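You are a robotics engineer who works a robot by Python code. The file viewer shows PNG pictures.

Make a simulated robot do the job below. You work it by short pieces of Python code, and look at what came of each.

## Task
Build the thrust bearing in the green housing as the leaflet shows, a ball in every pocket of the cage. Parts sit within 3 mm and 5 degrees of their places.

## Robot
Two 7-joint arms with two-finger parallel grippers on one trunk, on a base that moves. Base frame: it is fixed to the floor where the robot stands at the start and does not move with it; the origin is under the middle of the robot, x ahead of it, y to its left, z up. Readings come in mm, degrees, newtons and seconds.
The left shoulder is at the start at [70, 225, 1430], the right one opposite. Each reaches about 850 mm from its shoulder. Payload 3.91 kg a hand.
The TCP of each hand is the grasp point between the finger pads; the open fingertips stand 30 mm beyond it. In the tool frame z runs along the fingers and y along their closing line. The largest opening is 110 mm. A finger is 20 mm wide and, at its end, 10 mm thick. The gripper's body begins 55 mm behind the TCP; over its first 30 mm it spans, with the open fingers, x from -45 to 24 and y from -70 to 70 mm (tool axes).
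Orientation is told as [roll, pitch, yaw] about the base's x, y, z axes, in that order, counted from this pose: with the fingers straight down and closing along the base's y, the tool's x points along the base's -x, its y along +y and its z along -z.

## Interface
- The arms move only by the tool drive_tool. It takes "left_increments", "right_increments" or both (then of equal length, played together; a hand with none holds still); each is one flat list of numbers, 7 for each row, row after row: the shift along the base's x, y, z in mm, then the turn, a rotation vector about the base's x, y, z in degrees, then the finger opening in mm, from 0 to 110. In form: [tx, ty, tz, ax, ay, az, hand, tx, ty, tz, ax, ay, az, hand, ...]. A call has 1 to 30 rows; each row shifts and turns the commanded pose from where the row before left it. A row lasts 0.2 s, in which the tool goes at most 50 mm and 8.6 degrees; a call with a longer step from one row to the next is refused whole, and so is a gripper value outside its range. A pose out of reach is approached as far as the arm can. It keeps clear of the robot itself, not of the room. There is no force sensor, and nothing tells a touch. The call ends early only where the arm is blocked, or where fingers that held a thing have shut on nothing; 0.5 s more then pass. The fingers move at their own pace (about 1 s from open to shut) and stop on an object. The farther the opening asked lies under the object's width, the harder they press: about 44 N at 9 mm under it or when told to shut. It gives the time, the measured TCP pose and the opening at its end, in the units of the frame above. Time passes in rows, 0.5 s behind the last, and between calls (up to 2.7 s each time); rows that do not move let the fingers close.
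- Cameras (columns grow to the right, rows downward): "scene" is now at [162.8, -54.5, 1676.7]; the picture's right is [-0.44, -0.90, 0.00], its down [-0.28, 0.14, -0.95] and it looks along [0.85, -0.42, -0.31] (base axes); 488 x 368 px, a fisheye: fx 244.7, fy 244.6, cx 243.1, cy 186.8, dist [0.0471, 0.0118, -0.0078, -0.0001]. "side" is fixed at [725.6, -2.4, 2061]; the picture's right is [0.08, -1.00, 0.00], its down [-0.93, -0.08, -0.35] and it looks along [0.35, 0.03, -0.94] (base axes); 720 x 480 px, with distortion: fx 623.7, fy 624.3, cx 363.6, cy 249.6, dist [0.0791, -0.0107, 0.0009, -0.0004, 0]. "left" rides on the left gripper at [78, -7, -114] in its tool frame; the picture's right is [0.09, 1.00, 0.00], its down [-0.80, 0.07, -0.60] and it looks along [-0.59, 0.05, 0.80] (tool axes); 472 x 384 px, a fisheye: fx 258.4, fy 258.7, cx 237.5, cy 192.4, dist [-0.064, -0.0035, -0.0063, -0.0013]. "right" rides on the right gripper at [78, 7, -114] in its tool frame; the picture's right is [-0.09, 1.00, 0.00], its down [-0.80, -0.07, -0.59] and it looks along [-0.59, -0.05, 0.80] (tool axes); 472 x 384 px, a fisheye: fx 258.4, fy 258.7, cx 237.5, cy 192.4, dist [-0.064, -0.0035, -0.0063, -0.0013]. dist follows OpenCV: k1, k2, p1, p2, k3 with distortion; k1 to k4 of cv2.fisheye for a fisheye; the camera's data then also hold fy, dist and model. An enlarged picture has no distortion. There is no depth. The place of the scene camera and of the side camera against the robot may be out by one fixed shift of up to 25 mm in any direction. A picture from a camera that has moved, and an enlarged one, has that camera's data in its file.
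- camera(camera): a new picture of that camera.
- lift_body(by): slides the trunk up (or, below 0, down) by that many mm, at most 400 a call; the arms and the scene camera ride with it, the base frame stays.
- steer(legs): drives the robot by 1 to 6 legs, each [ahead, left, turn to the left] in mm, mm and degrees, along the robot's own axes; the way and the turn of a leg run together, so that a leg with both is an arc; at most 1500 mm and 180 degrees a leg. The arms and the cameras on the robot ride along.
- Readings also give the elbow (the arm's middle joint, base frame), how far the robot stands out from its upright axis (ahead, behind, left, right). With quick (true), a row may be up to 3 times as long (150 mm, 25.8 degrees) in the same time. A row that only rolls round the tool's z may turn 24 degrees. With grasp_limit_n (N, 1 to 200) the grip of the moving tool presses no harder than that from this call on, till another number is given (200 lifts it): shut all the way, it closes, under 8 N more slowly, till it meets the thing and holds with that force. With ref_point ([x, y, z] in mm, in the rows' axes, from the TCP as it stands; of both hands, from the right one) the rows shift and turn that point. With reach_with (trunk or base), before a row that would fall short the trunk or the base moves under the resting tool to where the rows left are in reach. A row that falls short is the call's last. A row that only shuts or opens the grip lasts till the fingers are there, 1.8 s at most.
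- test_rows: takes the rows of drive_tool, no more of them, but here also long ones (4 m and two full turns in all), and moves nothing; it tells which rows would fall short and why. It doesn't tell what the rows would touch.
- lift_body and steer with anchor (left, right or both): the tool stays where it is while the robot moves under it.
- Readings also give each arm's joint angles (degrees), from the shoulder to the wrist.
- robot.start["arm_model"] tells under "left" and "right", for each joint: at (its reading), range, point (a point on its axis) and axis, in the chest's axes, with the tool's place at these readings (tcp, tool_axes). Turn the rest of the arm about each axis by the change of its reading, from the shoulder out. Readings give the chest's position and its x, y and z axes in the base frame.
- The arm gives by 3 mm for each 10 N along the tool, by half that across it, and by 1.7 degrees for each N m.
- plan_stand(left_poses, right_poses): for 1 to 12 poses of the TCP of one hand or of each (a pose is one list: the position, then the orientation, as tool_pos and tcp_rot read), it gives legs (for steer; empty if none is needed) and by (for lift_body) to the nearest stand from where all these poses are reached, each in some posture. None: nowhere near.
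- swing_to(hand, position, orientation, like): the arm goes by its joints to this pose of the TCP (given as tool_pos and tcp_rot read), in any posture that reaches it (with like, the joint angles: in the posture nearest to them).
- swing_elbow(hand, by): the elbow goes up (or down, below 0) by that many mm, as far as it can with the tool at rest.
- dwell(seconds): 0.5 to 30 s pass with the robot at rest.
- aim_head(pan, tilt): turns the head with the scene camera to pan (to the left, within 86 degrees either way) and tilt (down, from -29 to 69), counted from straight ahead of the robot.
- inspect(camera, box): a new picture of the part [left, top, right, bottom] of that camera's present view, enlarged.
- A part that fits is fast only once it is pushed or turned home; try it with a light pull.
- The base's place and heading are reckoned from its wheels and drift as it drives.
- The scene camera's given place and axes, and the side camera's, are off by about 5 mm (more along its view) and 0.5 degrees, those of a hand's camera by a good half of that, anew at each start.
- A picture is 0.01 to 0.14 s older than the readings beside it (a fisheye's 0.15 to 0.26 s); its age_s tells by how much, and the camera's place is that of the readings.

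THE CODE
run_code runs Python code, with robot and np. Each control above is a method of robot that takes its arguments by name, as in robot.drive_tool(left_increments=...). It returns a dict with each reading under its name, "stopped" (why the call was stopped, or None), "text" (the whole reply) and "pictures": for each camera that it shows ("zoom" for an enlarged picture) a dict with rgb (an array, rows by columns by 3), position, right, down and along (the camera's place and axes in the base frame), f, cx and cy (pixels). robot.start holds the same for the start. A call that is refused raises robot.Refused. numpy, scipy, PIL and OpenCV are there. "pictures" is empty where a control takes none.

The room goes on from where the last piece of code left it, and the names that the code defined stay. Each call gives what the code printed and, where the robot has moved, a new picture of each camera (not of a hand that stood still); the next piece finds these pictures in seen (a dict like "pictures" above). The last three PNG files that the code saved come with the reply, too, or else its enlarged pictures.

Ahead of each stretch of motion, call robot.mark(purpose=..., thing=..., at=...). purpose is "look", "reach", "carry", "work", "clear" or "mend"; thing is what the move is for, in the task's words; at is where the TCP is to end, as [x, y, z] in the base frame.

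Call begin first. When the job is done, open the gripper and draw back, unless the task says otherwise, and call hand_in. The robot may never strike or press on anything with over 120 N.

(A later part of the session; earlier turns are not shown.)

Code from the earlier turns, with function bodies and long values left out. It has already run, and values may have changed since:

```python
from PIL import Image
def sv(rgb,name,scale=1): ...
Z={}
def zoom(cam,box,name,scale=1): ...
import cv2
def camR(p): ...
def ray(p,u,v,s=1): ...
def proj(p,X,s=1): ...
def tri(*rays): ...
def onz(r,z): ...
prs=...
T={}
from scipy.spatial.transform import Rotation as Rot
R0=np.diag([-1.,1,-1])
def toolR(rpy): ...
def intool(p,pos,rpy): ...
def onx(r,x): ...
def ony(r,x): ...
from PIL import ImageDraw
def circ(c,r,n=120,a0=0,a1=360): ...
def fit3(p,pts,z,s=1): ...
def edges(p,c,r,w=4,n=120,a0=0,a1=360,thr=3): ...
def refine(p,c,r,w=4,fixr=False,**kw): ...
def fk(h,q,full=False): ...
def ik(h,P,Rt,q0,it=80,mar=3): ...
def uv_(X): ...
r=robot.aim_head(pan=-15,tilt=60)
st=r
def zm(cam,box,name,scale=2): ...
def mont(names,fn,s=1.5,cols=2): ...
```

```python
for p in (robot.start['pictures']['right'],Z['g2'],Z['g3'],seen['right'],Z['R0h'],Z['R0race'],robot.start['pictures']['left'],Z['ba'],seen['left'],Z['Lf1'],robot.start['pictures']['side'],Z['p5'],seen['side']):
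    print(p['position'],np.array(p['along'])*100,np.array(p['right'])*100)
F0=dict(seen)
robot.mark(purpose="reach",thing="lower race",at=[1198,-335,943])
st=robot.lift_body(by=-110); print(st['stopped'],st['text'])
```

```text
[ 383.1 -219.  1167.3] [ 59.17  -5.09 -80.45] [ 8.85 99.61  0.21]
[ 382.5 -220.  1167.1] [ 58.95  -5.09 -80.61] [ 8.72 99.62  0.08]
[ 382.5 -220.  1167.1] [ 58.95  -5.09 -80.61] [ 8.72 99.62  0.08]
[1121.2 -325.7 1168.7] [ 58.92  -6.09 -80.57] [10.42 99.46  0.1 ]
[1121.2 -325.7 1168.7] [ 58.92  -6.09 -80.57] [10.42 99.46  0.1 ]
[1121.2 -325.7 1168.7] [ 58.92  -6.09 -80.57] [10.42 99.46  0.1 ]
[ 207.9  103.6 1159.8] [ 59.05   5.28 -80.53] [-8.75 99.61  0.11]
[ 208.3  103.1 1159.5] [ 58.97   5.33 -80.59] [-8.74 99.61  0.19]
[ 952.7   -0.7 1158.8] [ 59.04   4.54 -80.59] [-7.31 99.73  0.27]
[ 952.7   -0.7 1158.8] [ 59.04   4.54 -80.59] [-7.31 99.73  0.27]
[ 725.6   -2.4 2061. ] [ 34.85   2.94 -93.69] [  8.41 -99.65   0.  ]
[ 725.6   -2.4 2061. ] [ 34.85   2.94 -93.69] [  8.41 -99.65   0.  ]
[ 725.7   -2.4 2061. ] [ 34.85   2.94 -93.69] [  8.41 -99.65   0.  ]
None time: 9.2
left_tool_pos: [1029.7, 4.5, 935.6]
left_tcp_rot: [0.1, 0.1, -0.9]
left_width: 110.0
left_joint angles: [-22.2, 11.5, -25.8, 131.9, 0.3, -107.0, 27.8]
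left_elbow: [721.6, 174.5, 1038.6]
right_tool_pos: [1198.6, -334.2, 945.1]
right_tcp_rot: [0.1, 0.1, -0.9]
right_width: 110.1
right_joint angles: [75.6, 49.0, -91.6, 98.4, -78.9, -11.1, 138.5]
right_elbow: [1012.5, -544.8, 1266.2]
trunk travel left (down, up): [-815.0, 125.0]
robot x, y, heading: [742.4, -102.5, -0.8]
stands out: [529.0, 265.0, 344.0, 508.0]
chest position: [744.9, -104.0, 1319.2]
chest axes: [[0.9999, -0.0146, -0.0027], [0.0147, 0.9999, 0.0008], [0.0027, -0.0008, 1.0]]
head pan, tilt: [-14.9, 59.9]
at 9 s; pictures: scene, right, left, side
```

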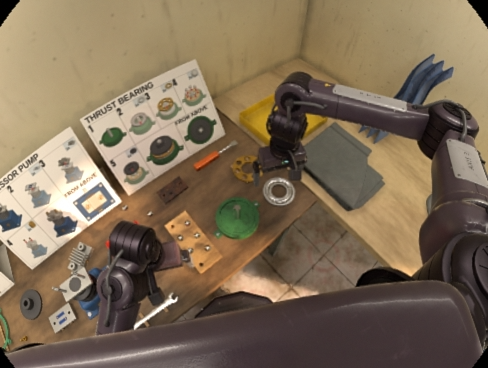

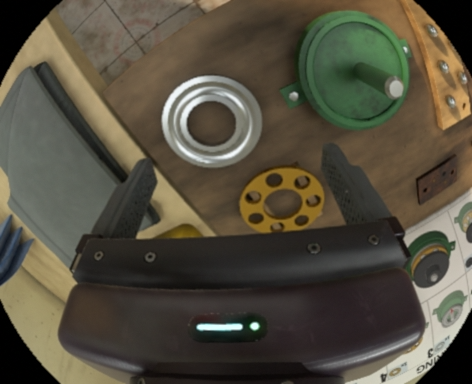

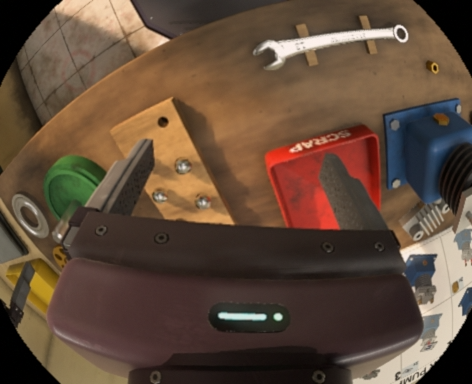

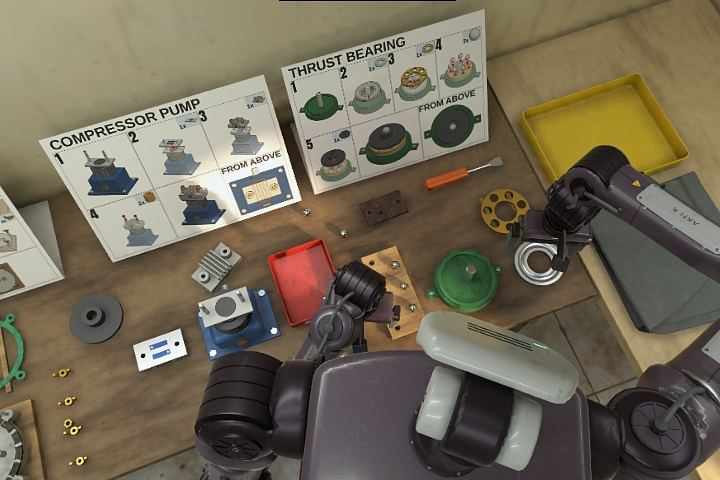

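```python
ST={'0':{'left':([1030.0,5.7,1045.2],[0.1,0.15,-0.82]),'right':([1198.5,-334.8,1053.5],[0.1,0.12,-0.88])},'1':{h:(st[h+'_tool_pos'],st[h+'_tcp_rot']) for h in('left','right')}}
F1=dict(seen)
zm('left',[110,90,240,225],'L1rack',0);zm('left',[5,140,125,260],'L1h',0)
zm('scene',[205,186,269,250],'S2h',0);zm('scene',[160,205,230,280],'S2rack',0);zm('scene',[110,180,170,235],'S2b',0)
zm('right',[395,0,471,135],'R1rack',0)
zm('right',[105,140,185,220],'Rf1',0);zm('right',[300,125,380,205],'Rf2',0)
zm('right',[152,62,272,182],'R1race');zm('right',[232,150,332,250],'R1cage');zm('right',[277,5,417,135],'R1h')
```

```text
at 9 s; pictures: R1race.png, R1cage.png, R1h.png
```

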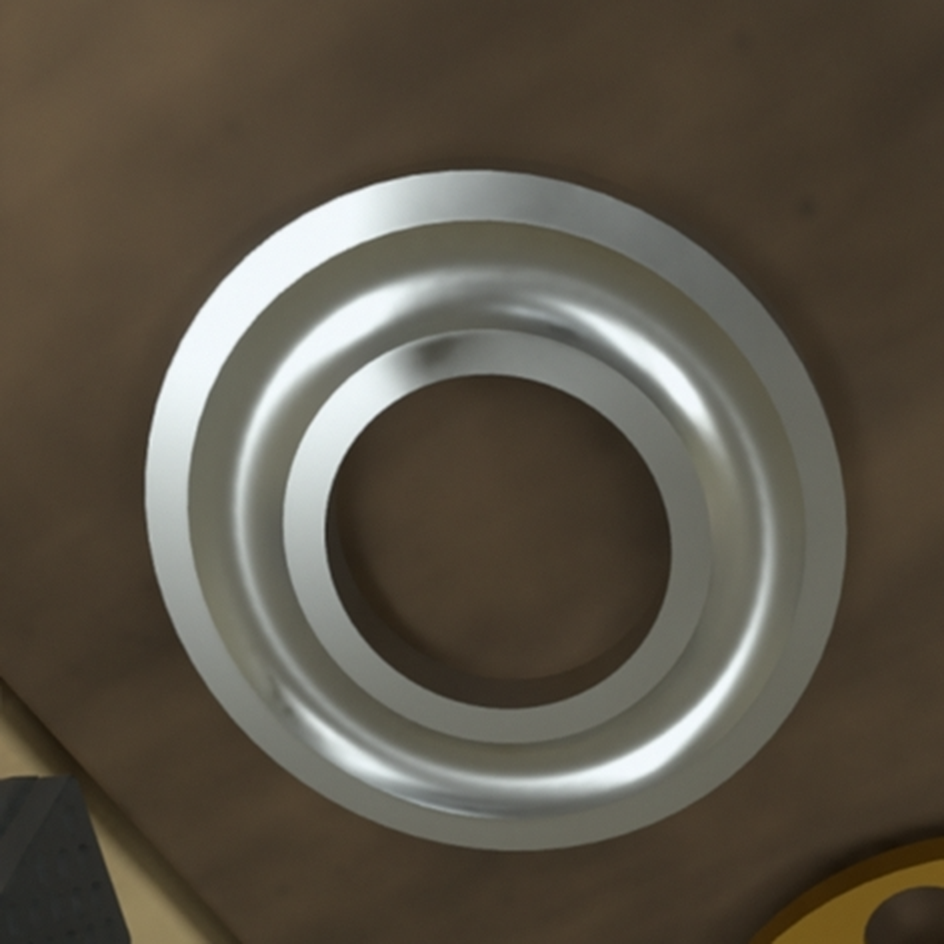

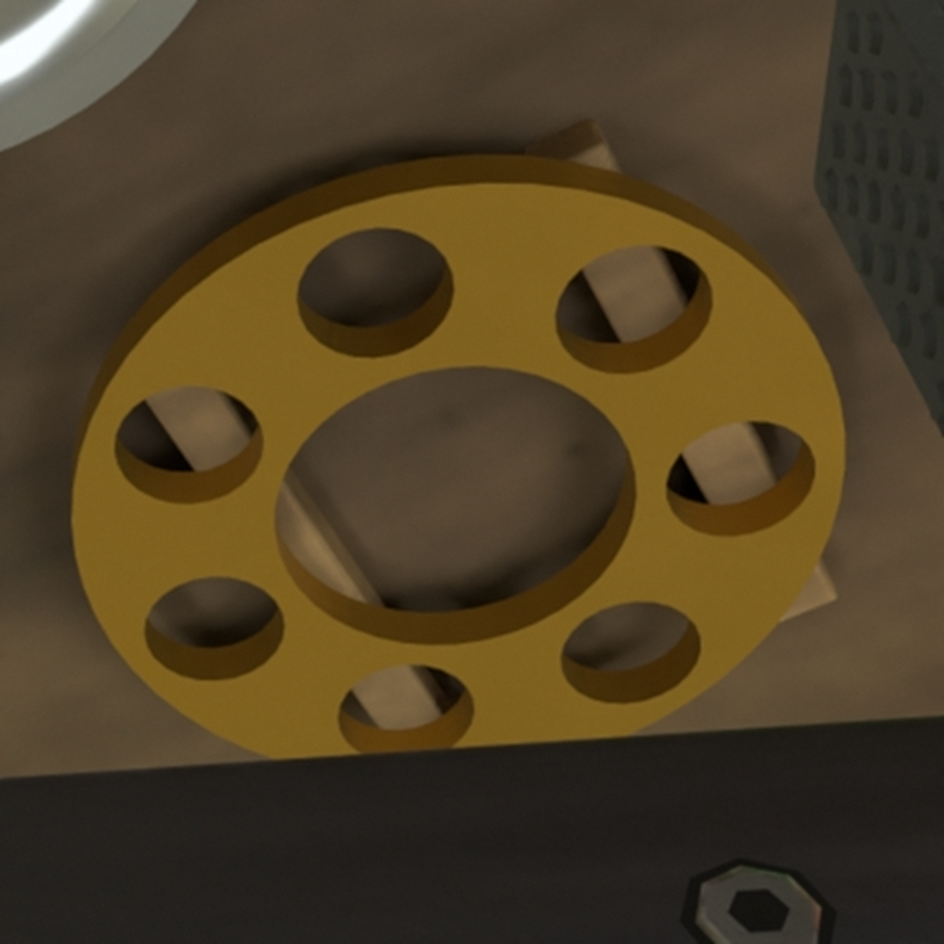

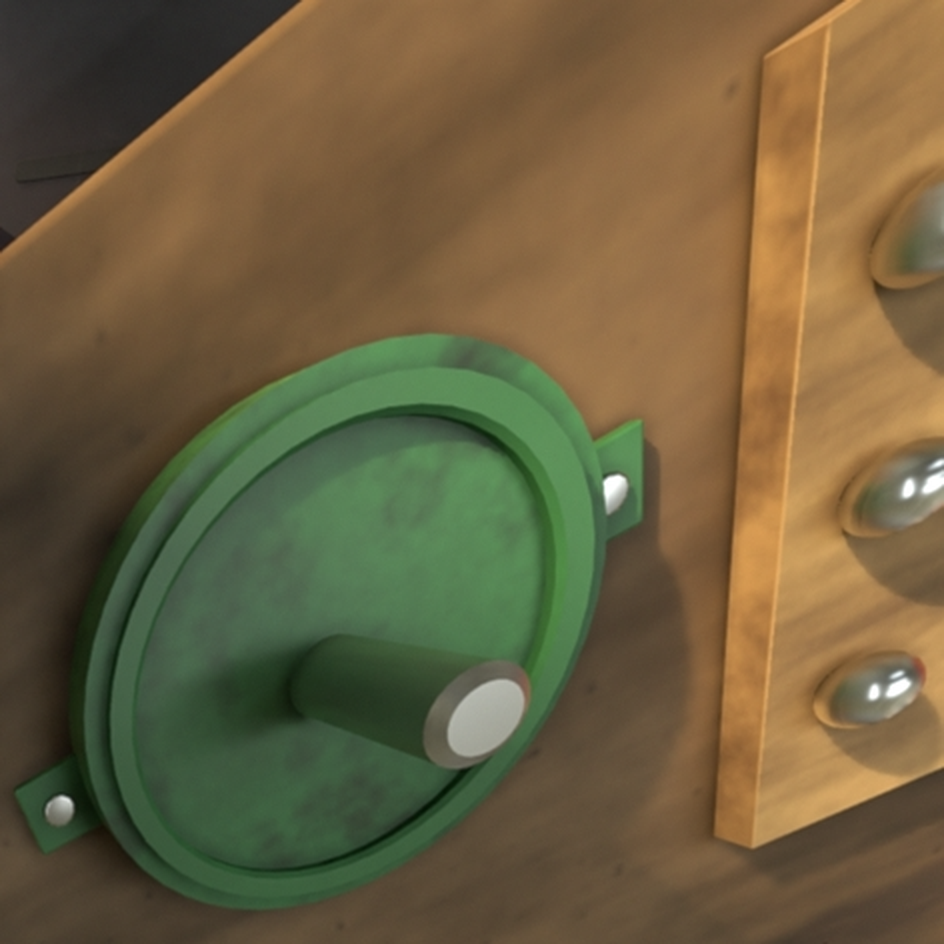

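```python
import time
PR={}   # name -> value array
PRI={}  # name -> (mean, sigma)
def par(n,v,sig=None):
    PR[n]=np.atleast_1d(np.array(v,float))
    if sig is not None: PRI[n]=(PR[n].copy(),np.broadcast_to(np.array(sig,float),PR[n].shape))
def rv(v): return cv2.Rodrigues(np.radians(np.array(v,float)))[0]
def ortho(R):
    U_,S_,Vt=np.linalg.svd(R); return U_@Vt
HE0={'right':(np.array([78,7,-114.]),ortho(np.array([[-8.75,99.62,0],[-80.2,-7.05,-59.3],[-59.07,-5.19,80.52]]).T)),
     'left':(np.array([78,-7,-114.]),ortho(np.array([[8.72,99.62,0],[-80.15,7.0,-59.4],[-59.15,5.19,80.47]]).T))}
for h in HE0:
    par('he_'+h,np.zeros(6),[3,3,3,.35,.35,.35]); par('hg_'+h,np.zeros(6),[.3,.3,.3,.2,.2,.2])
par('padw',19.5,1)
par('sceneoff',np.zeros(6),[15,15,15,.6,.6,.6])
SH={}; PS={}
def shot_hand(name,h,pos,rpy,pics):
    SH[name]=dict(t='hand',h=h,pos=np.array(pos,float),R=toolR(rpy),gp=np.array(Z[pics[0]]['position']),gR=camR(Z[pics[0]]))
    par('s_'+name,np.zeros(6),[.6,.6,.6,.07,.07,.07])
    for p in pics: PS[p]=name
def shot_fix(name,pics,sig,off=None):
    SH[name]=dict(t='fix',off=off,gp=np.array(Z[pics[0]]['position']),gR=camR(Z[pics[0]])); par('s_'+name,np.zeros(6),sig)
    for p in pics: PS[p]=name
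def toolpose(n):
    s=SH[n]; d=PR['s_'+n]; return s['pos']+d[:3],rv(d[3:])@s['R']
def HE(h,k='he_'):
    e=PR[k+h]; return HE0[h][0]+e[:3],rv(e[3:])@HE0[h][1]
def campose(n):
    s=SH[n]; d=PR['s_'+n]
    if s['t']=='hand':
        P,R=toolpose(n); t,Rc=HE(s['h']); return P+R@t,R@Rc
    if s['off']: d=d+PR[s['off']]
    return s['gp']+d[:3],rv(d[3:])@s['gR']
def withpose(p,P,R):
    q=dict(p); q['position']=P; q['right'],q['down'],q['along']=R.T; return q
def cp(pic): return withpose(Z[pic],*campose(PS[pic]))
def ct(pic,h=None):
    p=Z[pic] if isinstance(pic,str) else pic
    return withpose(p,*HE(h or p['cam']))
def nrm(pic,uv,s=1):
    p=Z[pic]; uv=(np.atleast_2d(np.array(uv,float))+.5)/s-.5
    d=np.c_[(uv[:,0]-p['cx'])/p['f'],(uv[:,1]-p['cy'])/p['f'],np.ones(len(uv))]; return d/np.linalg.norm(d,axis=1)[:,None]
shot_fix('side',['p1','p2','p3','p4','p5'],[25]*3+[1]*3)
shot_fix('S0',['s1','s2','s3'],[25]*3+[1]*3)
shot_fix('S1',['S1h','S1rc','S1rack','S1plate'],[.7]*3+[.1]*3,'sceneoff')
shot_fix('S2',['S2h','S2rack','S2b'],[.7]*3+[.1]*3,'sceneoff')
shot_hand('R0','right',*ST['0']['right'],['R0race','R0cage','R0h','R0rack'])
shot_hand('R1','right',*ST['1']['right'],['R1race','R1cage','R1h','R1rack'])
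shot_hand('L0','left',*ST['0']['left'],['L0rack','L0b6','L0h','Lf1'])
shot_hand('L1','left',*ST['1']['left'],['L1rack','L1h'])
RES={}  # name -> (func, deps)
def shotdeps(n):
    s=SH[n]; return ['s_'+n]+(['he_'+s['h']] if s['t']=='hand' else ([s['off']] if s['off'] else []))
def add_given(n):
    s=SH[n]
    def f():
        P,R=toolpose(n); t,Rc=HE(s['h'],'hg_')
        return np.r_[(P+R@t-s['gp'])/.65,np.degrees(cv2.Rodrigues(R@Rc@s['gR'].T)[0][:,0])/.08]
    RES['g_'+n]=(f,['s_'+n,'hg_'+s['h']],False)
for n in('R0','R1','L0','L1'): add_given(n)
def add_pt(k,pic,uv,s,sig=0.7):
    d=nrm(pic,uv,s)[0]; n=PS[pic]; ff=Z[pic]['f']
    def f():
        P,R=campose(n); c=R.T@(PR['pt_'+k]-P); return (c[:2]/c[2]-d[:2]/d[2])*ff/sig
    RES['p_%s_%s'%(k,pic)]=(f,shotdeps(n)+['pt_'+k],True)
def add_tip(h,pic,uv,s,sx,sy,w=110.0,sig=0.5):
    d=nrm(pic,uv,s)[0]; ff=Z[pic]['f']
    def f():
        P,R=HE(h); c=R.T@(np.array([sx*PR['padw'][0]/2,sy*w/2,30])-P); return (c[:2]/c[2]-d[:2]/d[2])*ff/sig
    RES['t_%s_%d%d'%(pic,sx,sy)]=(f,['he_'+h,'padw'],False)
def solve(free=None,it=8,verbose=True):
    free=[k for k in (free or PR) ]
    idx={};n=0
    for k in free: idx[k]=np.arange(n,n+len(PR[k])); n+=len(PR[k])
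    for _ in range(it):
        A=np.eye(n)*1e-6;b=np.zeros(n);cost=0
        for k in free:
            if k in PRI:
                m,s=PRI[k]; A[idx[k],idx[k]]+=1/s**2; b[idx[k]]+=(m-PR[k])/s**2; cost+=(((m-PR[k])/s)**2).sum()
        for name,(f,deps,rob) in RES.items():
            dd=[d for d in dict.fromkeys(deps) if d in idx]
            if not dd: continue
            r0=f(); J=[];I=[]
            for d in dd:
                for j in range(len(PR[d])):
                    PR[d][j]+=1e-4; J.append((f()-r0)/1e-4); PR[d][j]-=1e-4; I.append(idx[d][j])
            J=np.array(J).T
            w=np.ones(len(r0)) if rob is False else (1/(1+(r0/2)**2))*(1 if rob is True else rob)
            A[np.ix_(I,I)]+=J.T@(J*w[:,None]); b[I]-=J.T@(w*r0); cost+=(w*r0**2).sum()
        dx=np.linalg.solve(A,b)
        for k in free: PR[k]+=dx[idx[k]]
    if verbose: print('cost',round(cost,1),'step',np.abs(dx).max().round(3))
    Cv=np.linalg.inv(A); return {k:np.sqrt(np.diag(Cv)[idx[k]]) for k in free}
for k,(a,b) in prs.items():
    if k in('tabcorner',): continue
    par('pt_'+k,T[k]); sg=2 if k in('race','cage','plate') else .7
    add_pt(k,a[0],a[1:],1.3,sg); add_pt(k,b[0],b[1:],2,sg)
obs=[('post','R0h',(479,652),2),('post','R1h',(485,717),2),('post','S1h',(316,235),1.3),('post','L0h',(394,1018-613),1.3),('post','Lf1',(33,436),1.5),
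('screwL','R0h',(645,448),2),('screwL','S1h',(150,454),1.3),
('rackc1','S1rack',(115,822-634),1.3),('rackc2','S1rack',(290,691-634),1.3),('rackc3','S1rack',(587,1062-634),1.3),('rackc4','S1rack',(408,1215-634),1.3),
('rackc1','L0rack',(540,527),1.3),('rackc2','L0rack',(364,581),1.3),('rackc3','L0rack',(111,158),1.3),('rackc4','L0rack',(337,63),1.3),
('rackc2','R0h',(839,807),2),('rackc3','R0h',(774,39),2),('rackc2','R1h',(754,848),2),('rackc3','R1h',(829,22),2),
('b1','S1rack',(310,794-634),1.3),('b3','S1rack',(388,892-634),1.3),('b5','S1rack',(470,996-634),1.3),('b4','S1rack',(328,1025-634),1.3),
('b5','L0rack',(220,268),1.3),('b4','L0rack',(371,293),1.3),('b3','L0rack',(292,393),1.3),('b2','L0rack',(431,412),1.3),('b1','L0rack',(354,500),1.3),('b6','L0b6',(793-613,260),1.3)]
for k,pic,uv,s in obs: add_pt(k,pic,uv,s)
for k,pic,uv,s in [('race','R0race',(497,527),2),('race','R1race',(499,551),2),('cage','R0cage',(456,508),2),('cage','R1cage',(456,511),2),('race','L0h',(220,1001-613),1.3),('race','S1rc',(1084-634,415),1.3),('cage','S1rc',(839-634,224),1.3)]: add_pt(k,pic,uv,s,3)
add_tip('right','g2',(539,261),2,1,-1);add_tip('right','g2',(593,424),2,-1,-1);add_tip('right','g3',(207,279),2,1,1);add_tip('right','g3',(189,433),2,-1,1)
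add_tip('left','Lf1',(477,160),1.5,1,-1);add_tip('left','Lf1',(498,317),1.5,-1,-1);add_tip('left','Lf2',(891-708,183),1.5,1,1);add_tip('left','Lf2',(845-708,321),1.5,-1,1)
sg=solve(it=25)
for k in PR: print(k,PR[k],sg[k])
for k,(f,_,_2) in RES.items():
    if np.abs(f()).max()>1.8: print(k,f())
```

```text
cost 68.9 step 0.003
he_right [ 2.08  0.5   3.32 -0.09 -0.01  0.24] [0.49 0.53 0.3  0.15 0.19 0.09]
hg_right [-0.02  0.03  0.08  0.05 -0.05  0.03] [0.27 0.27 0.27 0.07 0.07 0.07]
he_left [-0.64 -0.52  2.43  0.1  -0.02  0.04] [0.45 0.56 0.27 0.16 0.18 0.09]
hg_left [ 0.    0.    0.05 -0.01 -0.03 -0.02] [0.27 0.27 0.27 0.07 0.07 0.07]
padw [19.08] [0.08]
sceneoff [  5.78 -10.38  15.42  -0.52   0.32  -0.32] [4.05 4.02 2.37 0.28 0.31 0.16]
s_side [ 16.   -21.2    5.14   0.05  -0.01  -0.5 ] [6.51 5.76 3.32 0.25 0.3  0.12]
s_S0 [ 19.11 -16.37  15.08  -0.04   0.27  -0.86] [4.95 5.27 6.27 0.26 0.33 0.16]
s_S1 [ 0.01 -0.02  0.03 -0.01  0.01 -0.01] [0.7 0.7 0.7 0.1 0.1 0.1]
s_S2 [0. 0. 0. 0. 0. 0.] [0.7 0.7 0.7 0.1 0.1 0.1]
s_R0 [ 0.14  0.54  0.5   0.   -0.02 -0.01] [0.38 0.38 0.42 0.06 0.06 0.06]
s_R1 [ 0.08 -0.3  -0.89 -0.02 -0.    0.02] [0.38 0.4  0.41 0.06 0.06 0.06]
s_L0 [ 0.13 -0.19 -0.22  0.01  0.01 -0.01] [0.42 0.45 0.43 0.06 0.06 0.06]
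s_L1 [-0.3   0.12  0.07 -0.01 -0.02  0.  ] [0.46 0.46 0.46 0.06 0.06 0.06]
pt_post [1157.68 -206.1   884.52] [0.52 0.52 0.95]
pt_screwL [1125.51 -137.09  805.25] [0.7  0.62 1.3 ]
pt_b1 [1176.3  -56.5  819.8] [0.87 0.73 1.51]
pt_b2 [1135.44  -26.97  819.49] [0.91 0.74 1.64]
pt_b3 [1131.55  -77.48  819.48] [0.77 0.68 1.44]
pt_b4 [1090.24  -47.61  820.91] [0.77 0.69 1.65]
pt_b5 [1086.14  -98.34  819.74] [0.69 0.65 1.41]
pt_b6 [1244.15   59.47  807.64] [1.18 1.   1.67]
pt_b7 [1287.5   144.    807.66] [1.57 1.26 2.46]
pt_rackc1 [1188.69   17.16  812.76] [1.   0.86 1.66]
pt_rackc2 [1222.62  -55.17  811.34] [0.89 0.77 1.42]
pt_rackc3 [1054.52 -132.25  811.46] [0.62 0.58 1.17]
pt_rackc4 [1021.44  -60.24  810.99] [0.67 0.72 1.71]
pt_race [1211.26 -362.1   806.54] [1.36 0.94 2.92]
pt_cage [1322.09 -290.5   811.6 ] [2.08 0.77 2.92]
pt_plate [1020.68  544.95  832.71] [2.22 3.16 5.25]
pt_leafc [1335.93  131.83  801.04] [1.83 1.31 2.71]
p_b4_s2 [-0.11 -2.31]
p_rackc4_p4 [ 2.06 -0.28]
p_rackc4_L0rack [-8.42  0.5 ]
at 9 s; pictures: none, as the robot has not moved
```

```python
del RES['p_rackc4_L0rack']
par('c_race',PR['pt_race'][:2]);par('c_cage',PR['pt_cage'][:2]);par('c_h',PR['pt_post'][:2])
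par('z_race',807.5);par('z_cage',812);par('z_rim',826);par('z_post',884.5);par('z_postc',881.5);par('z_floor',821.5)
par('r_raceO',52);par('r_raceI',26);par('r_cageO',53);par('r_cageI',25);par('r_rimI',53);par('r_rimO',60);par('r_post',10);par('r_postT',7);par('r_pk',10);par('r_pcd',39);par('a_cage',195.1)
CI={'raceO':('c_race','z_race','r_raceO'),'raceI':('c_race','z_race','r_raceI'),'cageO':('c_cage','z_cage','r_cageO'),'cageI':('c_cage','z_cage','r_cageI'),
'rimI':('c_h','z_rim','r_rimI'),'rimO':('c_h','z_rim','r_rimO'),'post':('c_h','z_postc','r_post'),'postT':('c_h','z_post','r_postT')}
for i in range(7): CI['pk%d'%i]=('c_cage','z_cage','r_pk','r_pcd','a_cage')
def getc(k):
    d=CI[k]; c=np.r_[PR[d[0]],PR[d[1]]]
    if len(d)>3:
        a=np.radians(PR[d[4]][0]+int(k[-1])*360/7); c[:2]+=PR[d[3]][0]*np.array([np.cos(a),np.sin(a)])
    return c,PR[d[2]][0]
def overlay(p,circles,s=2,pts=None,n=60):
    im=Image.fromarray(p['rgb'].astype(np.uint8)); im=im.resize((int(im.width*s),int(im.height*s)),Image.LANCZOS); D=ImageDraw.Draw(im)
    for c,r in circles:
        for u,v in proj(p,circ(c,r,n if r>15 else n//3),s): D.ellipse([u-1,v-1,u+1,v+1],fill=(255,0,0))
    if pts is not None:
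        for u,v in proj(p,pts,s): D.ellipse([u-1.5,v-1.5,u+1.5,v+1.5],fill=(0,255,255))
    return im
mont([overlay(cp(p),[getc(k) for k in CI],1.4) for p in('R0race','R1race','R0cage','R1cage')],'m1.png',1)
mont([overlay(cp(p),[getc(k) for k in CI],1.4) for p in('R0h','R1h','S1h','L0h')],'m2.png',1)
mont([overlay(cp(p),[getc(k) for k in CI],1.4) for p in('s1','S2h','L1h','L1rack')],'m3.png',1)
```

```text
at 9 s; pictures: m1.png, m2.png, m3.png
```

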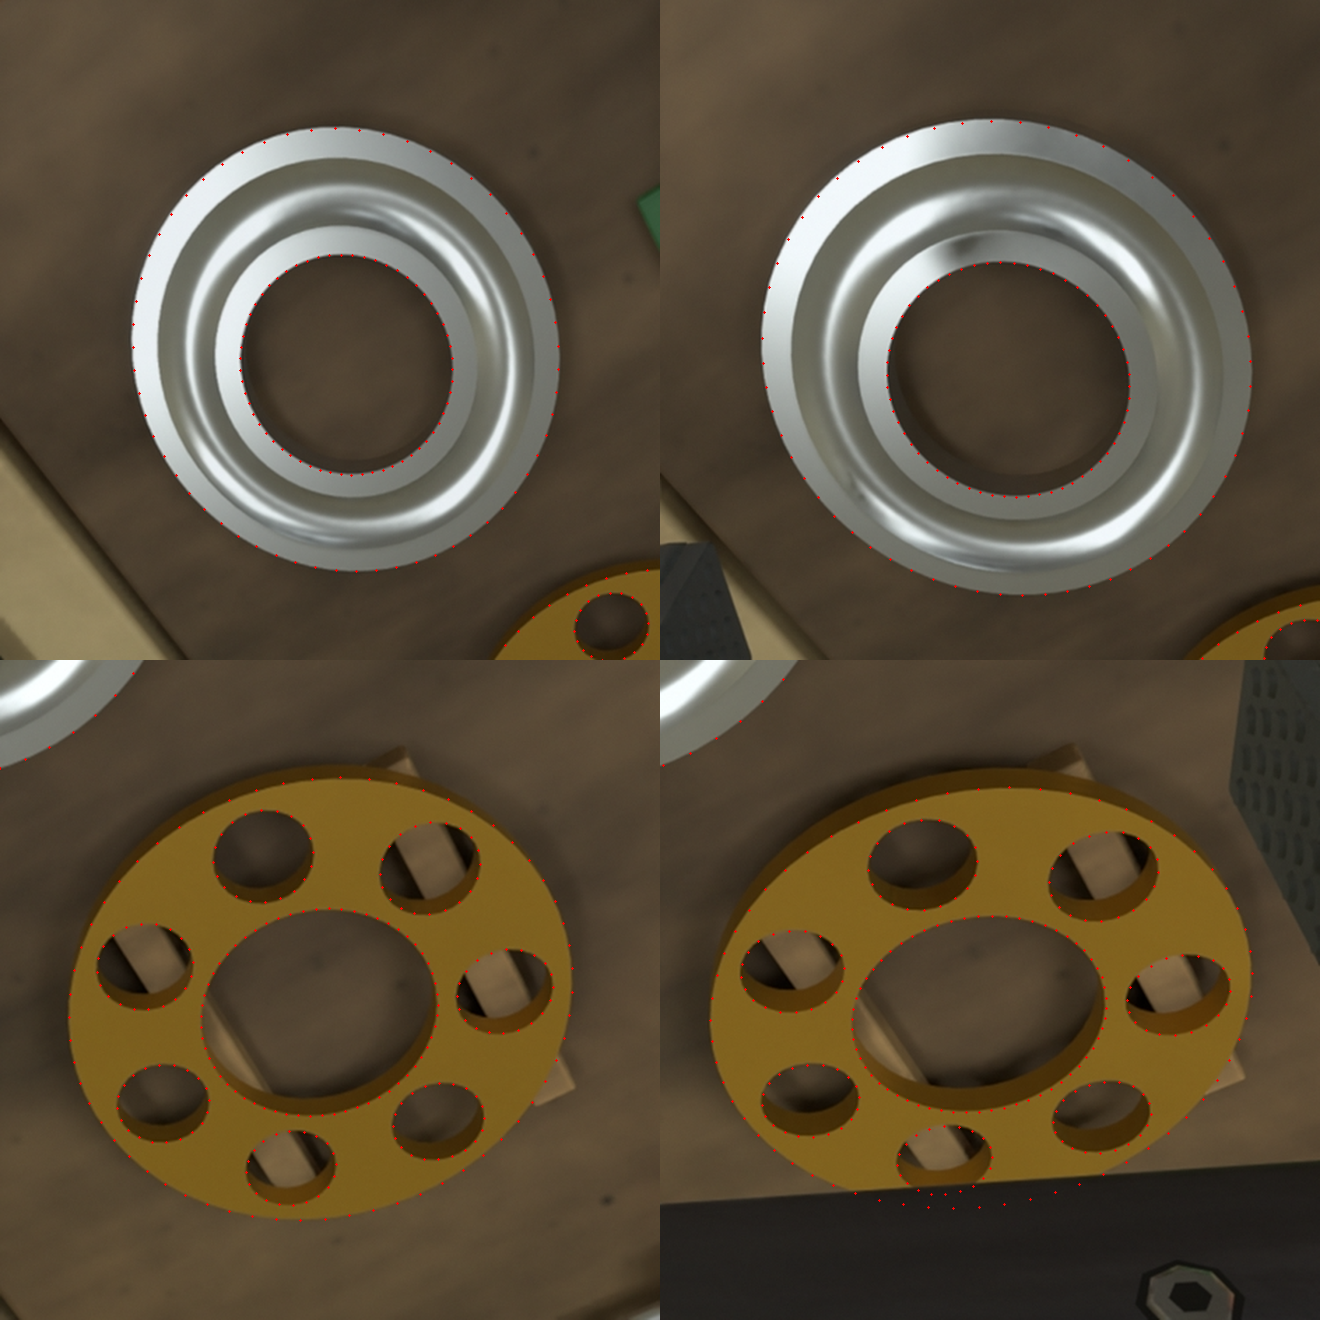

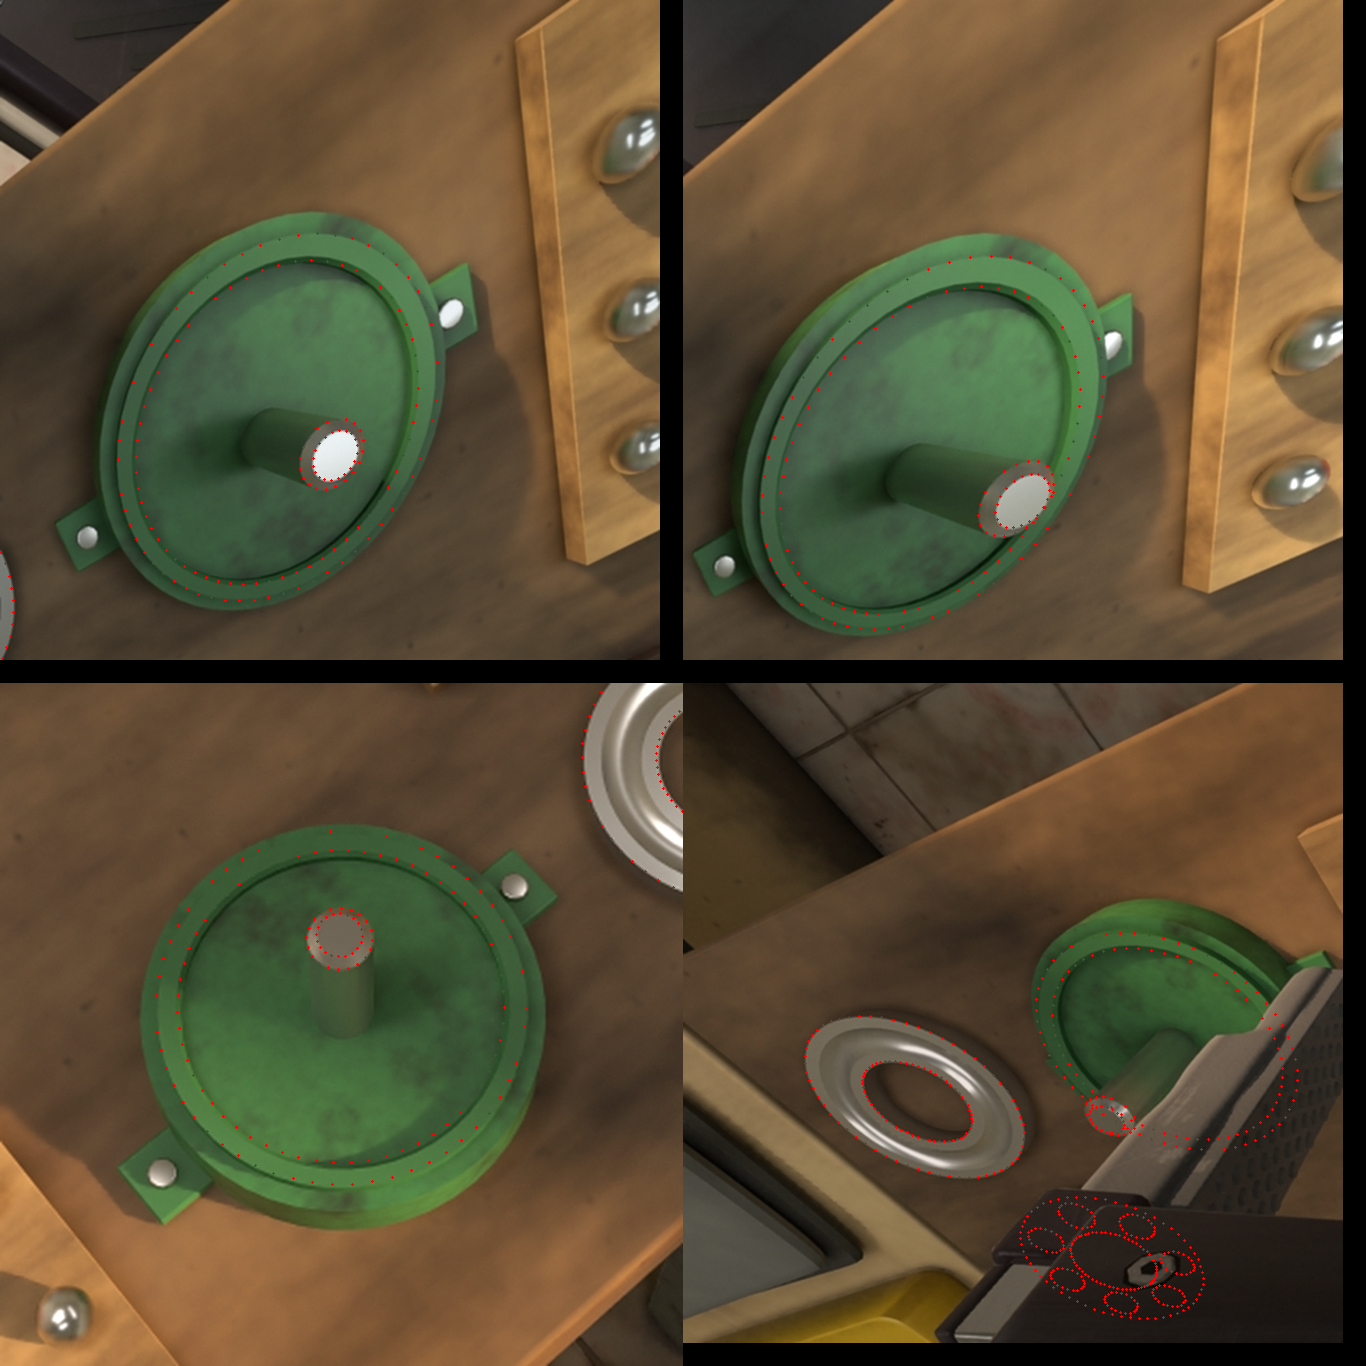

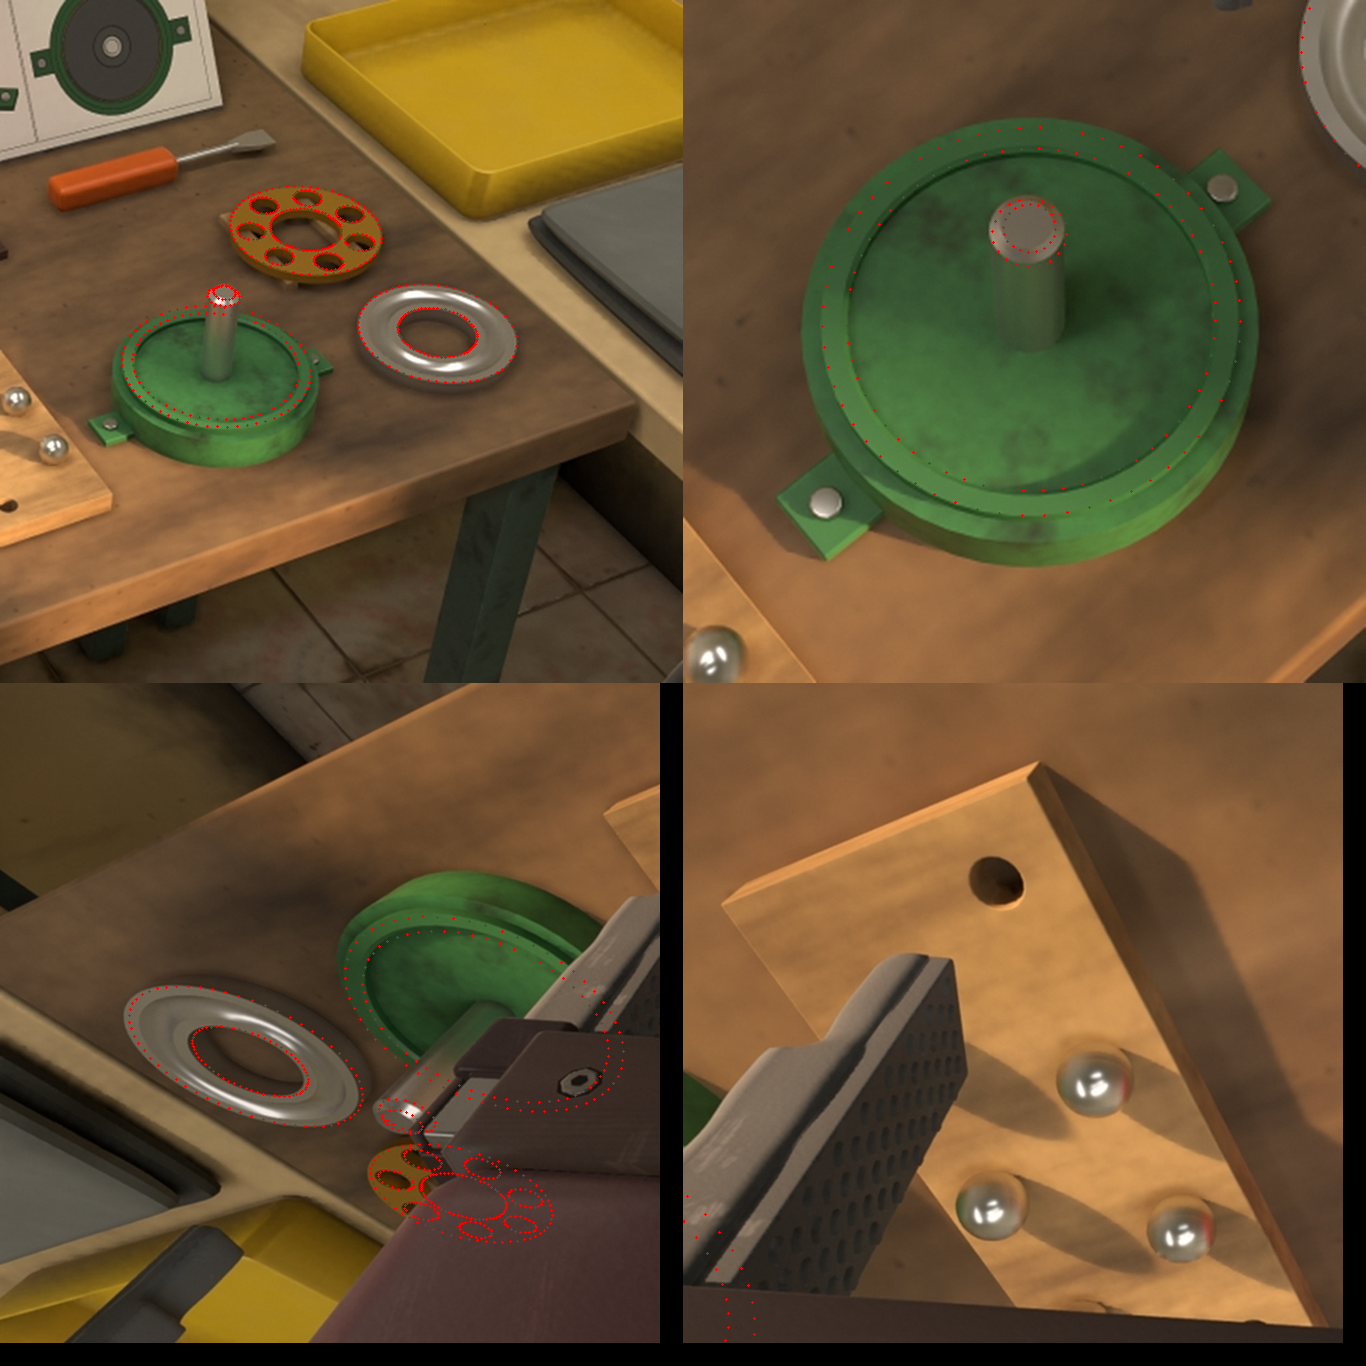

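```python
def add_circ(k,pic,w=2.5,a0=0,a1=360,n=60,wt=0.15,thr=4):
    c,r=getc(k); E=edges(cp(pic),c,r,w,n if r>15 else n//2,a0,a1,thr)
    if len(E)<4: RES.pop('c_%s_%s'%(k,pic),None); return
    d=nrm(pic,E); sn=PS[pic]; ff=Z[pic]['f']
    def f():
        P,R=campose(sn); c,r=getc(k); D=d@R.T; t=(c[2]-P[2])/D[:,2]; X=P+D*t[:,None]
        e=X[:,:2]-c[:2]; rr=np.linalg.norm(e,axis=1); tn=np.c_[-e[:,1]/rr,e[:,0]/rr,0*rr]
        nn=np.cross(tn,D); nn/=np.linalg.norm(nn,axis=1)[:,None]
        return (rr-r)*np.abs((nn[:,:2]*e).sum(1)/rr)/t*ff/0.5
    RES['c_%s_%s'%(k,pic)]=(f,shotdeps(sn)+list(CI[k]),wt)
for k in list(RES):
    if k.startswith(('p_race','p_cage')): del RES[k]
del PR['pt_race'],PR['pt_cage']
for k,pic,uv,s in [('b4','L1rack',(1095-683,1079-683),1.4),('b3','L1rack',(992-683,1206-683),1.4),('b2','L1rack',(1180-683,1230-683),1.4),('rackc3','L1rack',(722-683,904-683),1.4),('rackc4','L1rack',(1029-683,778-683),1.4),('rackc4','L0rack',(329,64),1.3),('post','L1h',(397,1117-683),1.4),('screwL','S2h',(825-683,503),1.4),('post','S2h',(1027-683,225),1.4)]: add_pt(k,pic,uv,s)
par('z_table',797.5);par('z_cageB',806);par('r_floor',53)
CI['raceIB']=('c_race','z_table','r_raceI');CI['raceOB']=('c_race','z_table','r_raceO');CI['cageIB']=('c_cage','z_cageB','r_cageI');CI['floor']=('c_h','z_floor','r_floor')
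def far(k,pic,half=60,near=False):
    c,r=getc(k);P=campose(PS[pic])[0]; a=np.degrees(np.arctan2(c[1]-P[1],c[0]-P[0]))+(180 if near else 0); return dict(a0=a-half,a1=a+half)
solve(it=4)
for w in (3,2.5,2):
    for pic in('p3','s1','S1rc','R0race','R1race','L0h','L1h'):
        for k in('raceO','raceI'): add_circ(k,pic,w)
    for pic in('p3','s1','S1rc','R0cage','R1cage'):
        for k in['cageO','cageI']+['pk%d'%i for i in range(7)]: add_circ(k,pic,w)
    for pic in('p5','s1','S1h','S2h','R0h','R1h','Lf1','L0h','L1h'):
        for k in('rimO','rimI','post','postT'): add_circ(k,pic,min(w,2))
        add_circ('floor',pic,2,n=30,**far('floor',pic))
    for pic in('s1','R0cage','R1cage','S1rc'): add_circ('cageIB',pic,w,n=20,**far('cageIB',pic))
    for pic in('s1','R0race','R1race','L0h','L1h'): add_circ('raceIB',pic,w,n=20,thr=2,**far('raceIB',pic))
    for pic in('s1','L0h','L1h'): add_circ('raceOB',pic,w,n=20,thr=2,**far('raceOB',pic,near=True))
    sg=solve(it=6)
for k in PR: print(k,PR[k],sg[k])
print({k[2:]:round(float(np.median(np.abs(f()))),1) for k,(f,_,_2) in RES.items() if np.median(np.abs(f()))>1})
```

```text
cost 82.8 step 0.365
cost 250.6 step 0.04
cost 262.0 step 0.053
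cost 242.6 step 0.055
he_right [ 2.49  0.53  3.55 -0.06 -0.17  0.21] [0.2  0.25 0.16 0.07 0.07 0.05]
hg_right [-0.08  0.06  0.06  0.04 -0.05  0.05] [0.27 0.27 0.27 0.07 0.07 0.07]
he_left [-0.67 -0.57  2.42  0.09 -0.01  0.02] [0.24 0.24 0.17 0.07 0.09 0.05]
hg_left [ 0.06 -0.03  0.07 -0.01 -0.03 -0.02] [0.27 0.27 0.27 0.07 0.07 0.07]
padw [19.09] [0.07]
sceneoff [  5.8  -14.21  13.55  -0.34   0.31  -0.19] [1.   1.05 1.05 0.09 0.1  0.1 ]
s_side [ 19.67 -19.28   7.99  -0.05   0.18  -0.53] [1.49 1.53 1.63 0.07 0.07 0.05]
s_S0 [ 17.31 -15.49  14.82  -0.19   0.24  -0.82] [1.67 1.77 1.91 0.07 0.08 0.07]
s_S1 [-0.06  0.    0.1  -0.   -0.03  0.01] [0.62 0.63 0.61 0.08 0.08 0.09]
s_S2 [ 0.08 -0.03 -0.07 -0.01  0.04 -0.02] [0.62 0.63 0.61 0.08 0.08 0.09]
s_R0 [-0.21  0.44  0.34 -0.01 -0.01  0.  ] [0.32 0.34 0.32 0.05 0.05 0.04]
s_R1 [ 0.03 -0.42 -0.85 -0.04 -0.01  0.04] [0.31 0.34 0.31 0.05 0.05 0.04]
s_L0 [-0.12 -0.41 -0.11 -0.03 -0.   -0.05] [0.34 0.35 0.34 0.05 0.06 0.05]
s_L1 [ 0.36  0.57  0.08  0.03 -0.02  0.05] [0.33 0.34 0.35 0.05 0.06 0.05]
pt_post [1157.52 -206.64  884.68] [0.34 0.3  0.47]
pt_screwL [1125.51 -137.6   804.96] [0.38 0.33 0.74]
pt_b1 [1176.47  -57.    819.19] [0.62 0.38 1.07]
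pt_b2 [1135.32  -27.53  819.54] [0.66 0.38 1.04]
pt_b3 [1131.8   -78.09  818.49] [0.5  0.35 0.82]
pt_b4 [1090.82  -48.35  818.11] [0.49 0.36 0.94]
pt_b5 [1086.27  -98.94  818.99] [0.49 0.37 1.03]
pt_b6 [1244.22   59.1   807.26] [0.77 0.48 1.1 ]
pt_b7 [1287.95  143.8   806.26] [0.99 0.64 1.6 ]
pt_rackc1 [1188.95   16.76  811.91] [0.71 0.44 1.17]
pt_rackc2 [1222.5   -55.62  811.3 ] [0.48 0.38 0.68]
pt_rackc3 [1054.55 -132.73  810.91] [0.32 0.32 0.56]
pt_rackc4 [1022.18  -61.01  807.67] [0.42 0.38 1.17]
pt_plate [1021.6   546.76  828.99] [1.43 2.13 3.69]
pt_leafc [1336.26  131.53  799.85] [1.08 0.64 1.67]
c_race [1211.05 -362.29] [0.42 0.4 ]
c_cage [1322.34 -290.78] [0.52 0.38]
c_h [1157.64 -206.76] [0.33 0.29]
z_race [808.08] [0.62]
z_cage [811.95] [0.6]
z_rim [824.55] [0.52]
z_post [885.34] [0.44]
z_postc [882.25] [0.45]
z_floor [822.59] [0.62]
r_raceO [52.1] [0.09]
r_raceI [25.92] [0.05]
r_cageO [52.99] [0.09]
r_cageI [24.88] [0.05]
r_rimI [53.7] [0.1]
r_rimO [60.05] [0.1]
r_post [10.] [0.05]
r_postT [6.99] [0.05]
r_pk [10.06] [0.02]
r_pcd [39.] [0.07]
a_cage [195.09] [0.06]
z_table [796.98] [0.65]
z_cageB [804.93] [0.62]
r_floor [52.57] [0.18]
{'rackc4_p4': 1.8, 'rackc4_s2': 1.7, 'rackc3_S1rack': 1.8, 'rackc4_S1rack': 1.1, 'b3_S1rack': 1.2, 'b5_S1rack': 1.5, 'b4_S1rack': 1.1, 'b4_L0rack': 1.4, 'Lf1_-1-1': 1.1, 'post_L1h': 2.2, 'rimI_p5': 1.4, 'rimI_S2h': 1.4}
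at 9 s; pictures: none, as the robot has not moved
```

```python
for k in list(RES):
    if k.startswith(('p_rackc4','p_post')): del RES[k]
del PR['pt_rackc4'],PR['pt_post']
par('z_body',821);par('r_body',66); CI['body']=('c_h','z_body','r_body')
for w in(4,2):
    for pic in('p5','s1','S1h','S2h','R0h','R1h','Lf1','L0h','L1h'): add_circ('body',pic,w)
    sg=solve(it=4)
print(PR['z_body'],PR['r_body'],PR['z_rim'],PR['z_floor'],PR['r_floor'],PR['c_h'],PR['c_race'],PR['z_race'],PR['z_table'])
ch=PR['c_h']
overlay(cp('Lf1'),[getc('body'),getc('rimO'),getc('rimI'),(np.r_[ch,PR['z_body']],10),(np.r_[ch,PR['z_body']],60)],2.5).save('m1.png')
overlay(cp('R1h'),[getc('body'),getc('rimO'),getc('rimI'),(np.r_[ch,PR['z_body']],10),(np.r_[ch,PR['z_body']],52.5)],2.5).save('m2.png')
print(toolpose('R1')[0],Rot.from_matrix(toolpose('R1')[1]@R0.T).as_euler('xyz',degrees=True))
print(toolpose('L1')[0],Rot.from_matrix(toolpose('L1')[1]@R0.T).as_euler('xyz',degrees=True))
```

```text
cost 249.6 step 0.017
cost 234.0 step 0.001
[819.21] [65.97] [824.59] [822.62] [52.61] [1157.71 -206.85] [1211.16 -362.29] [808.18] [797.08]
[1198.7  -334.61  944.27] [ 0.06  0.09 -0.86]
[1030.08    5.13  935.7 ] [ 0.13  0.07 -0.86]
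at 9 s; pictures: m1.png, m2.png
```

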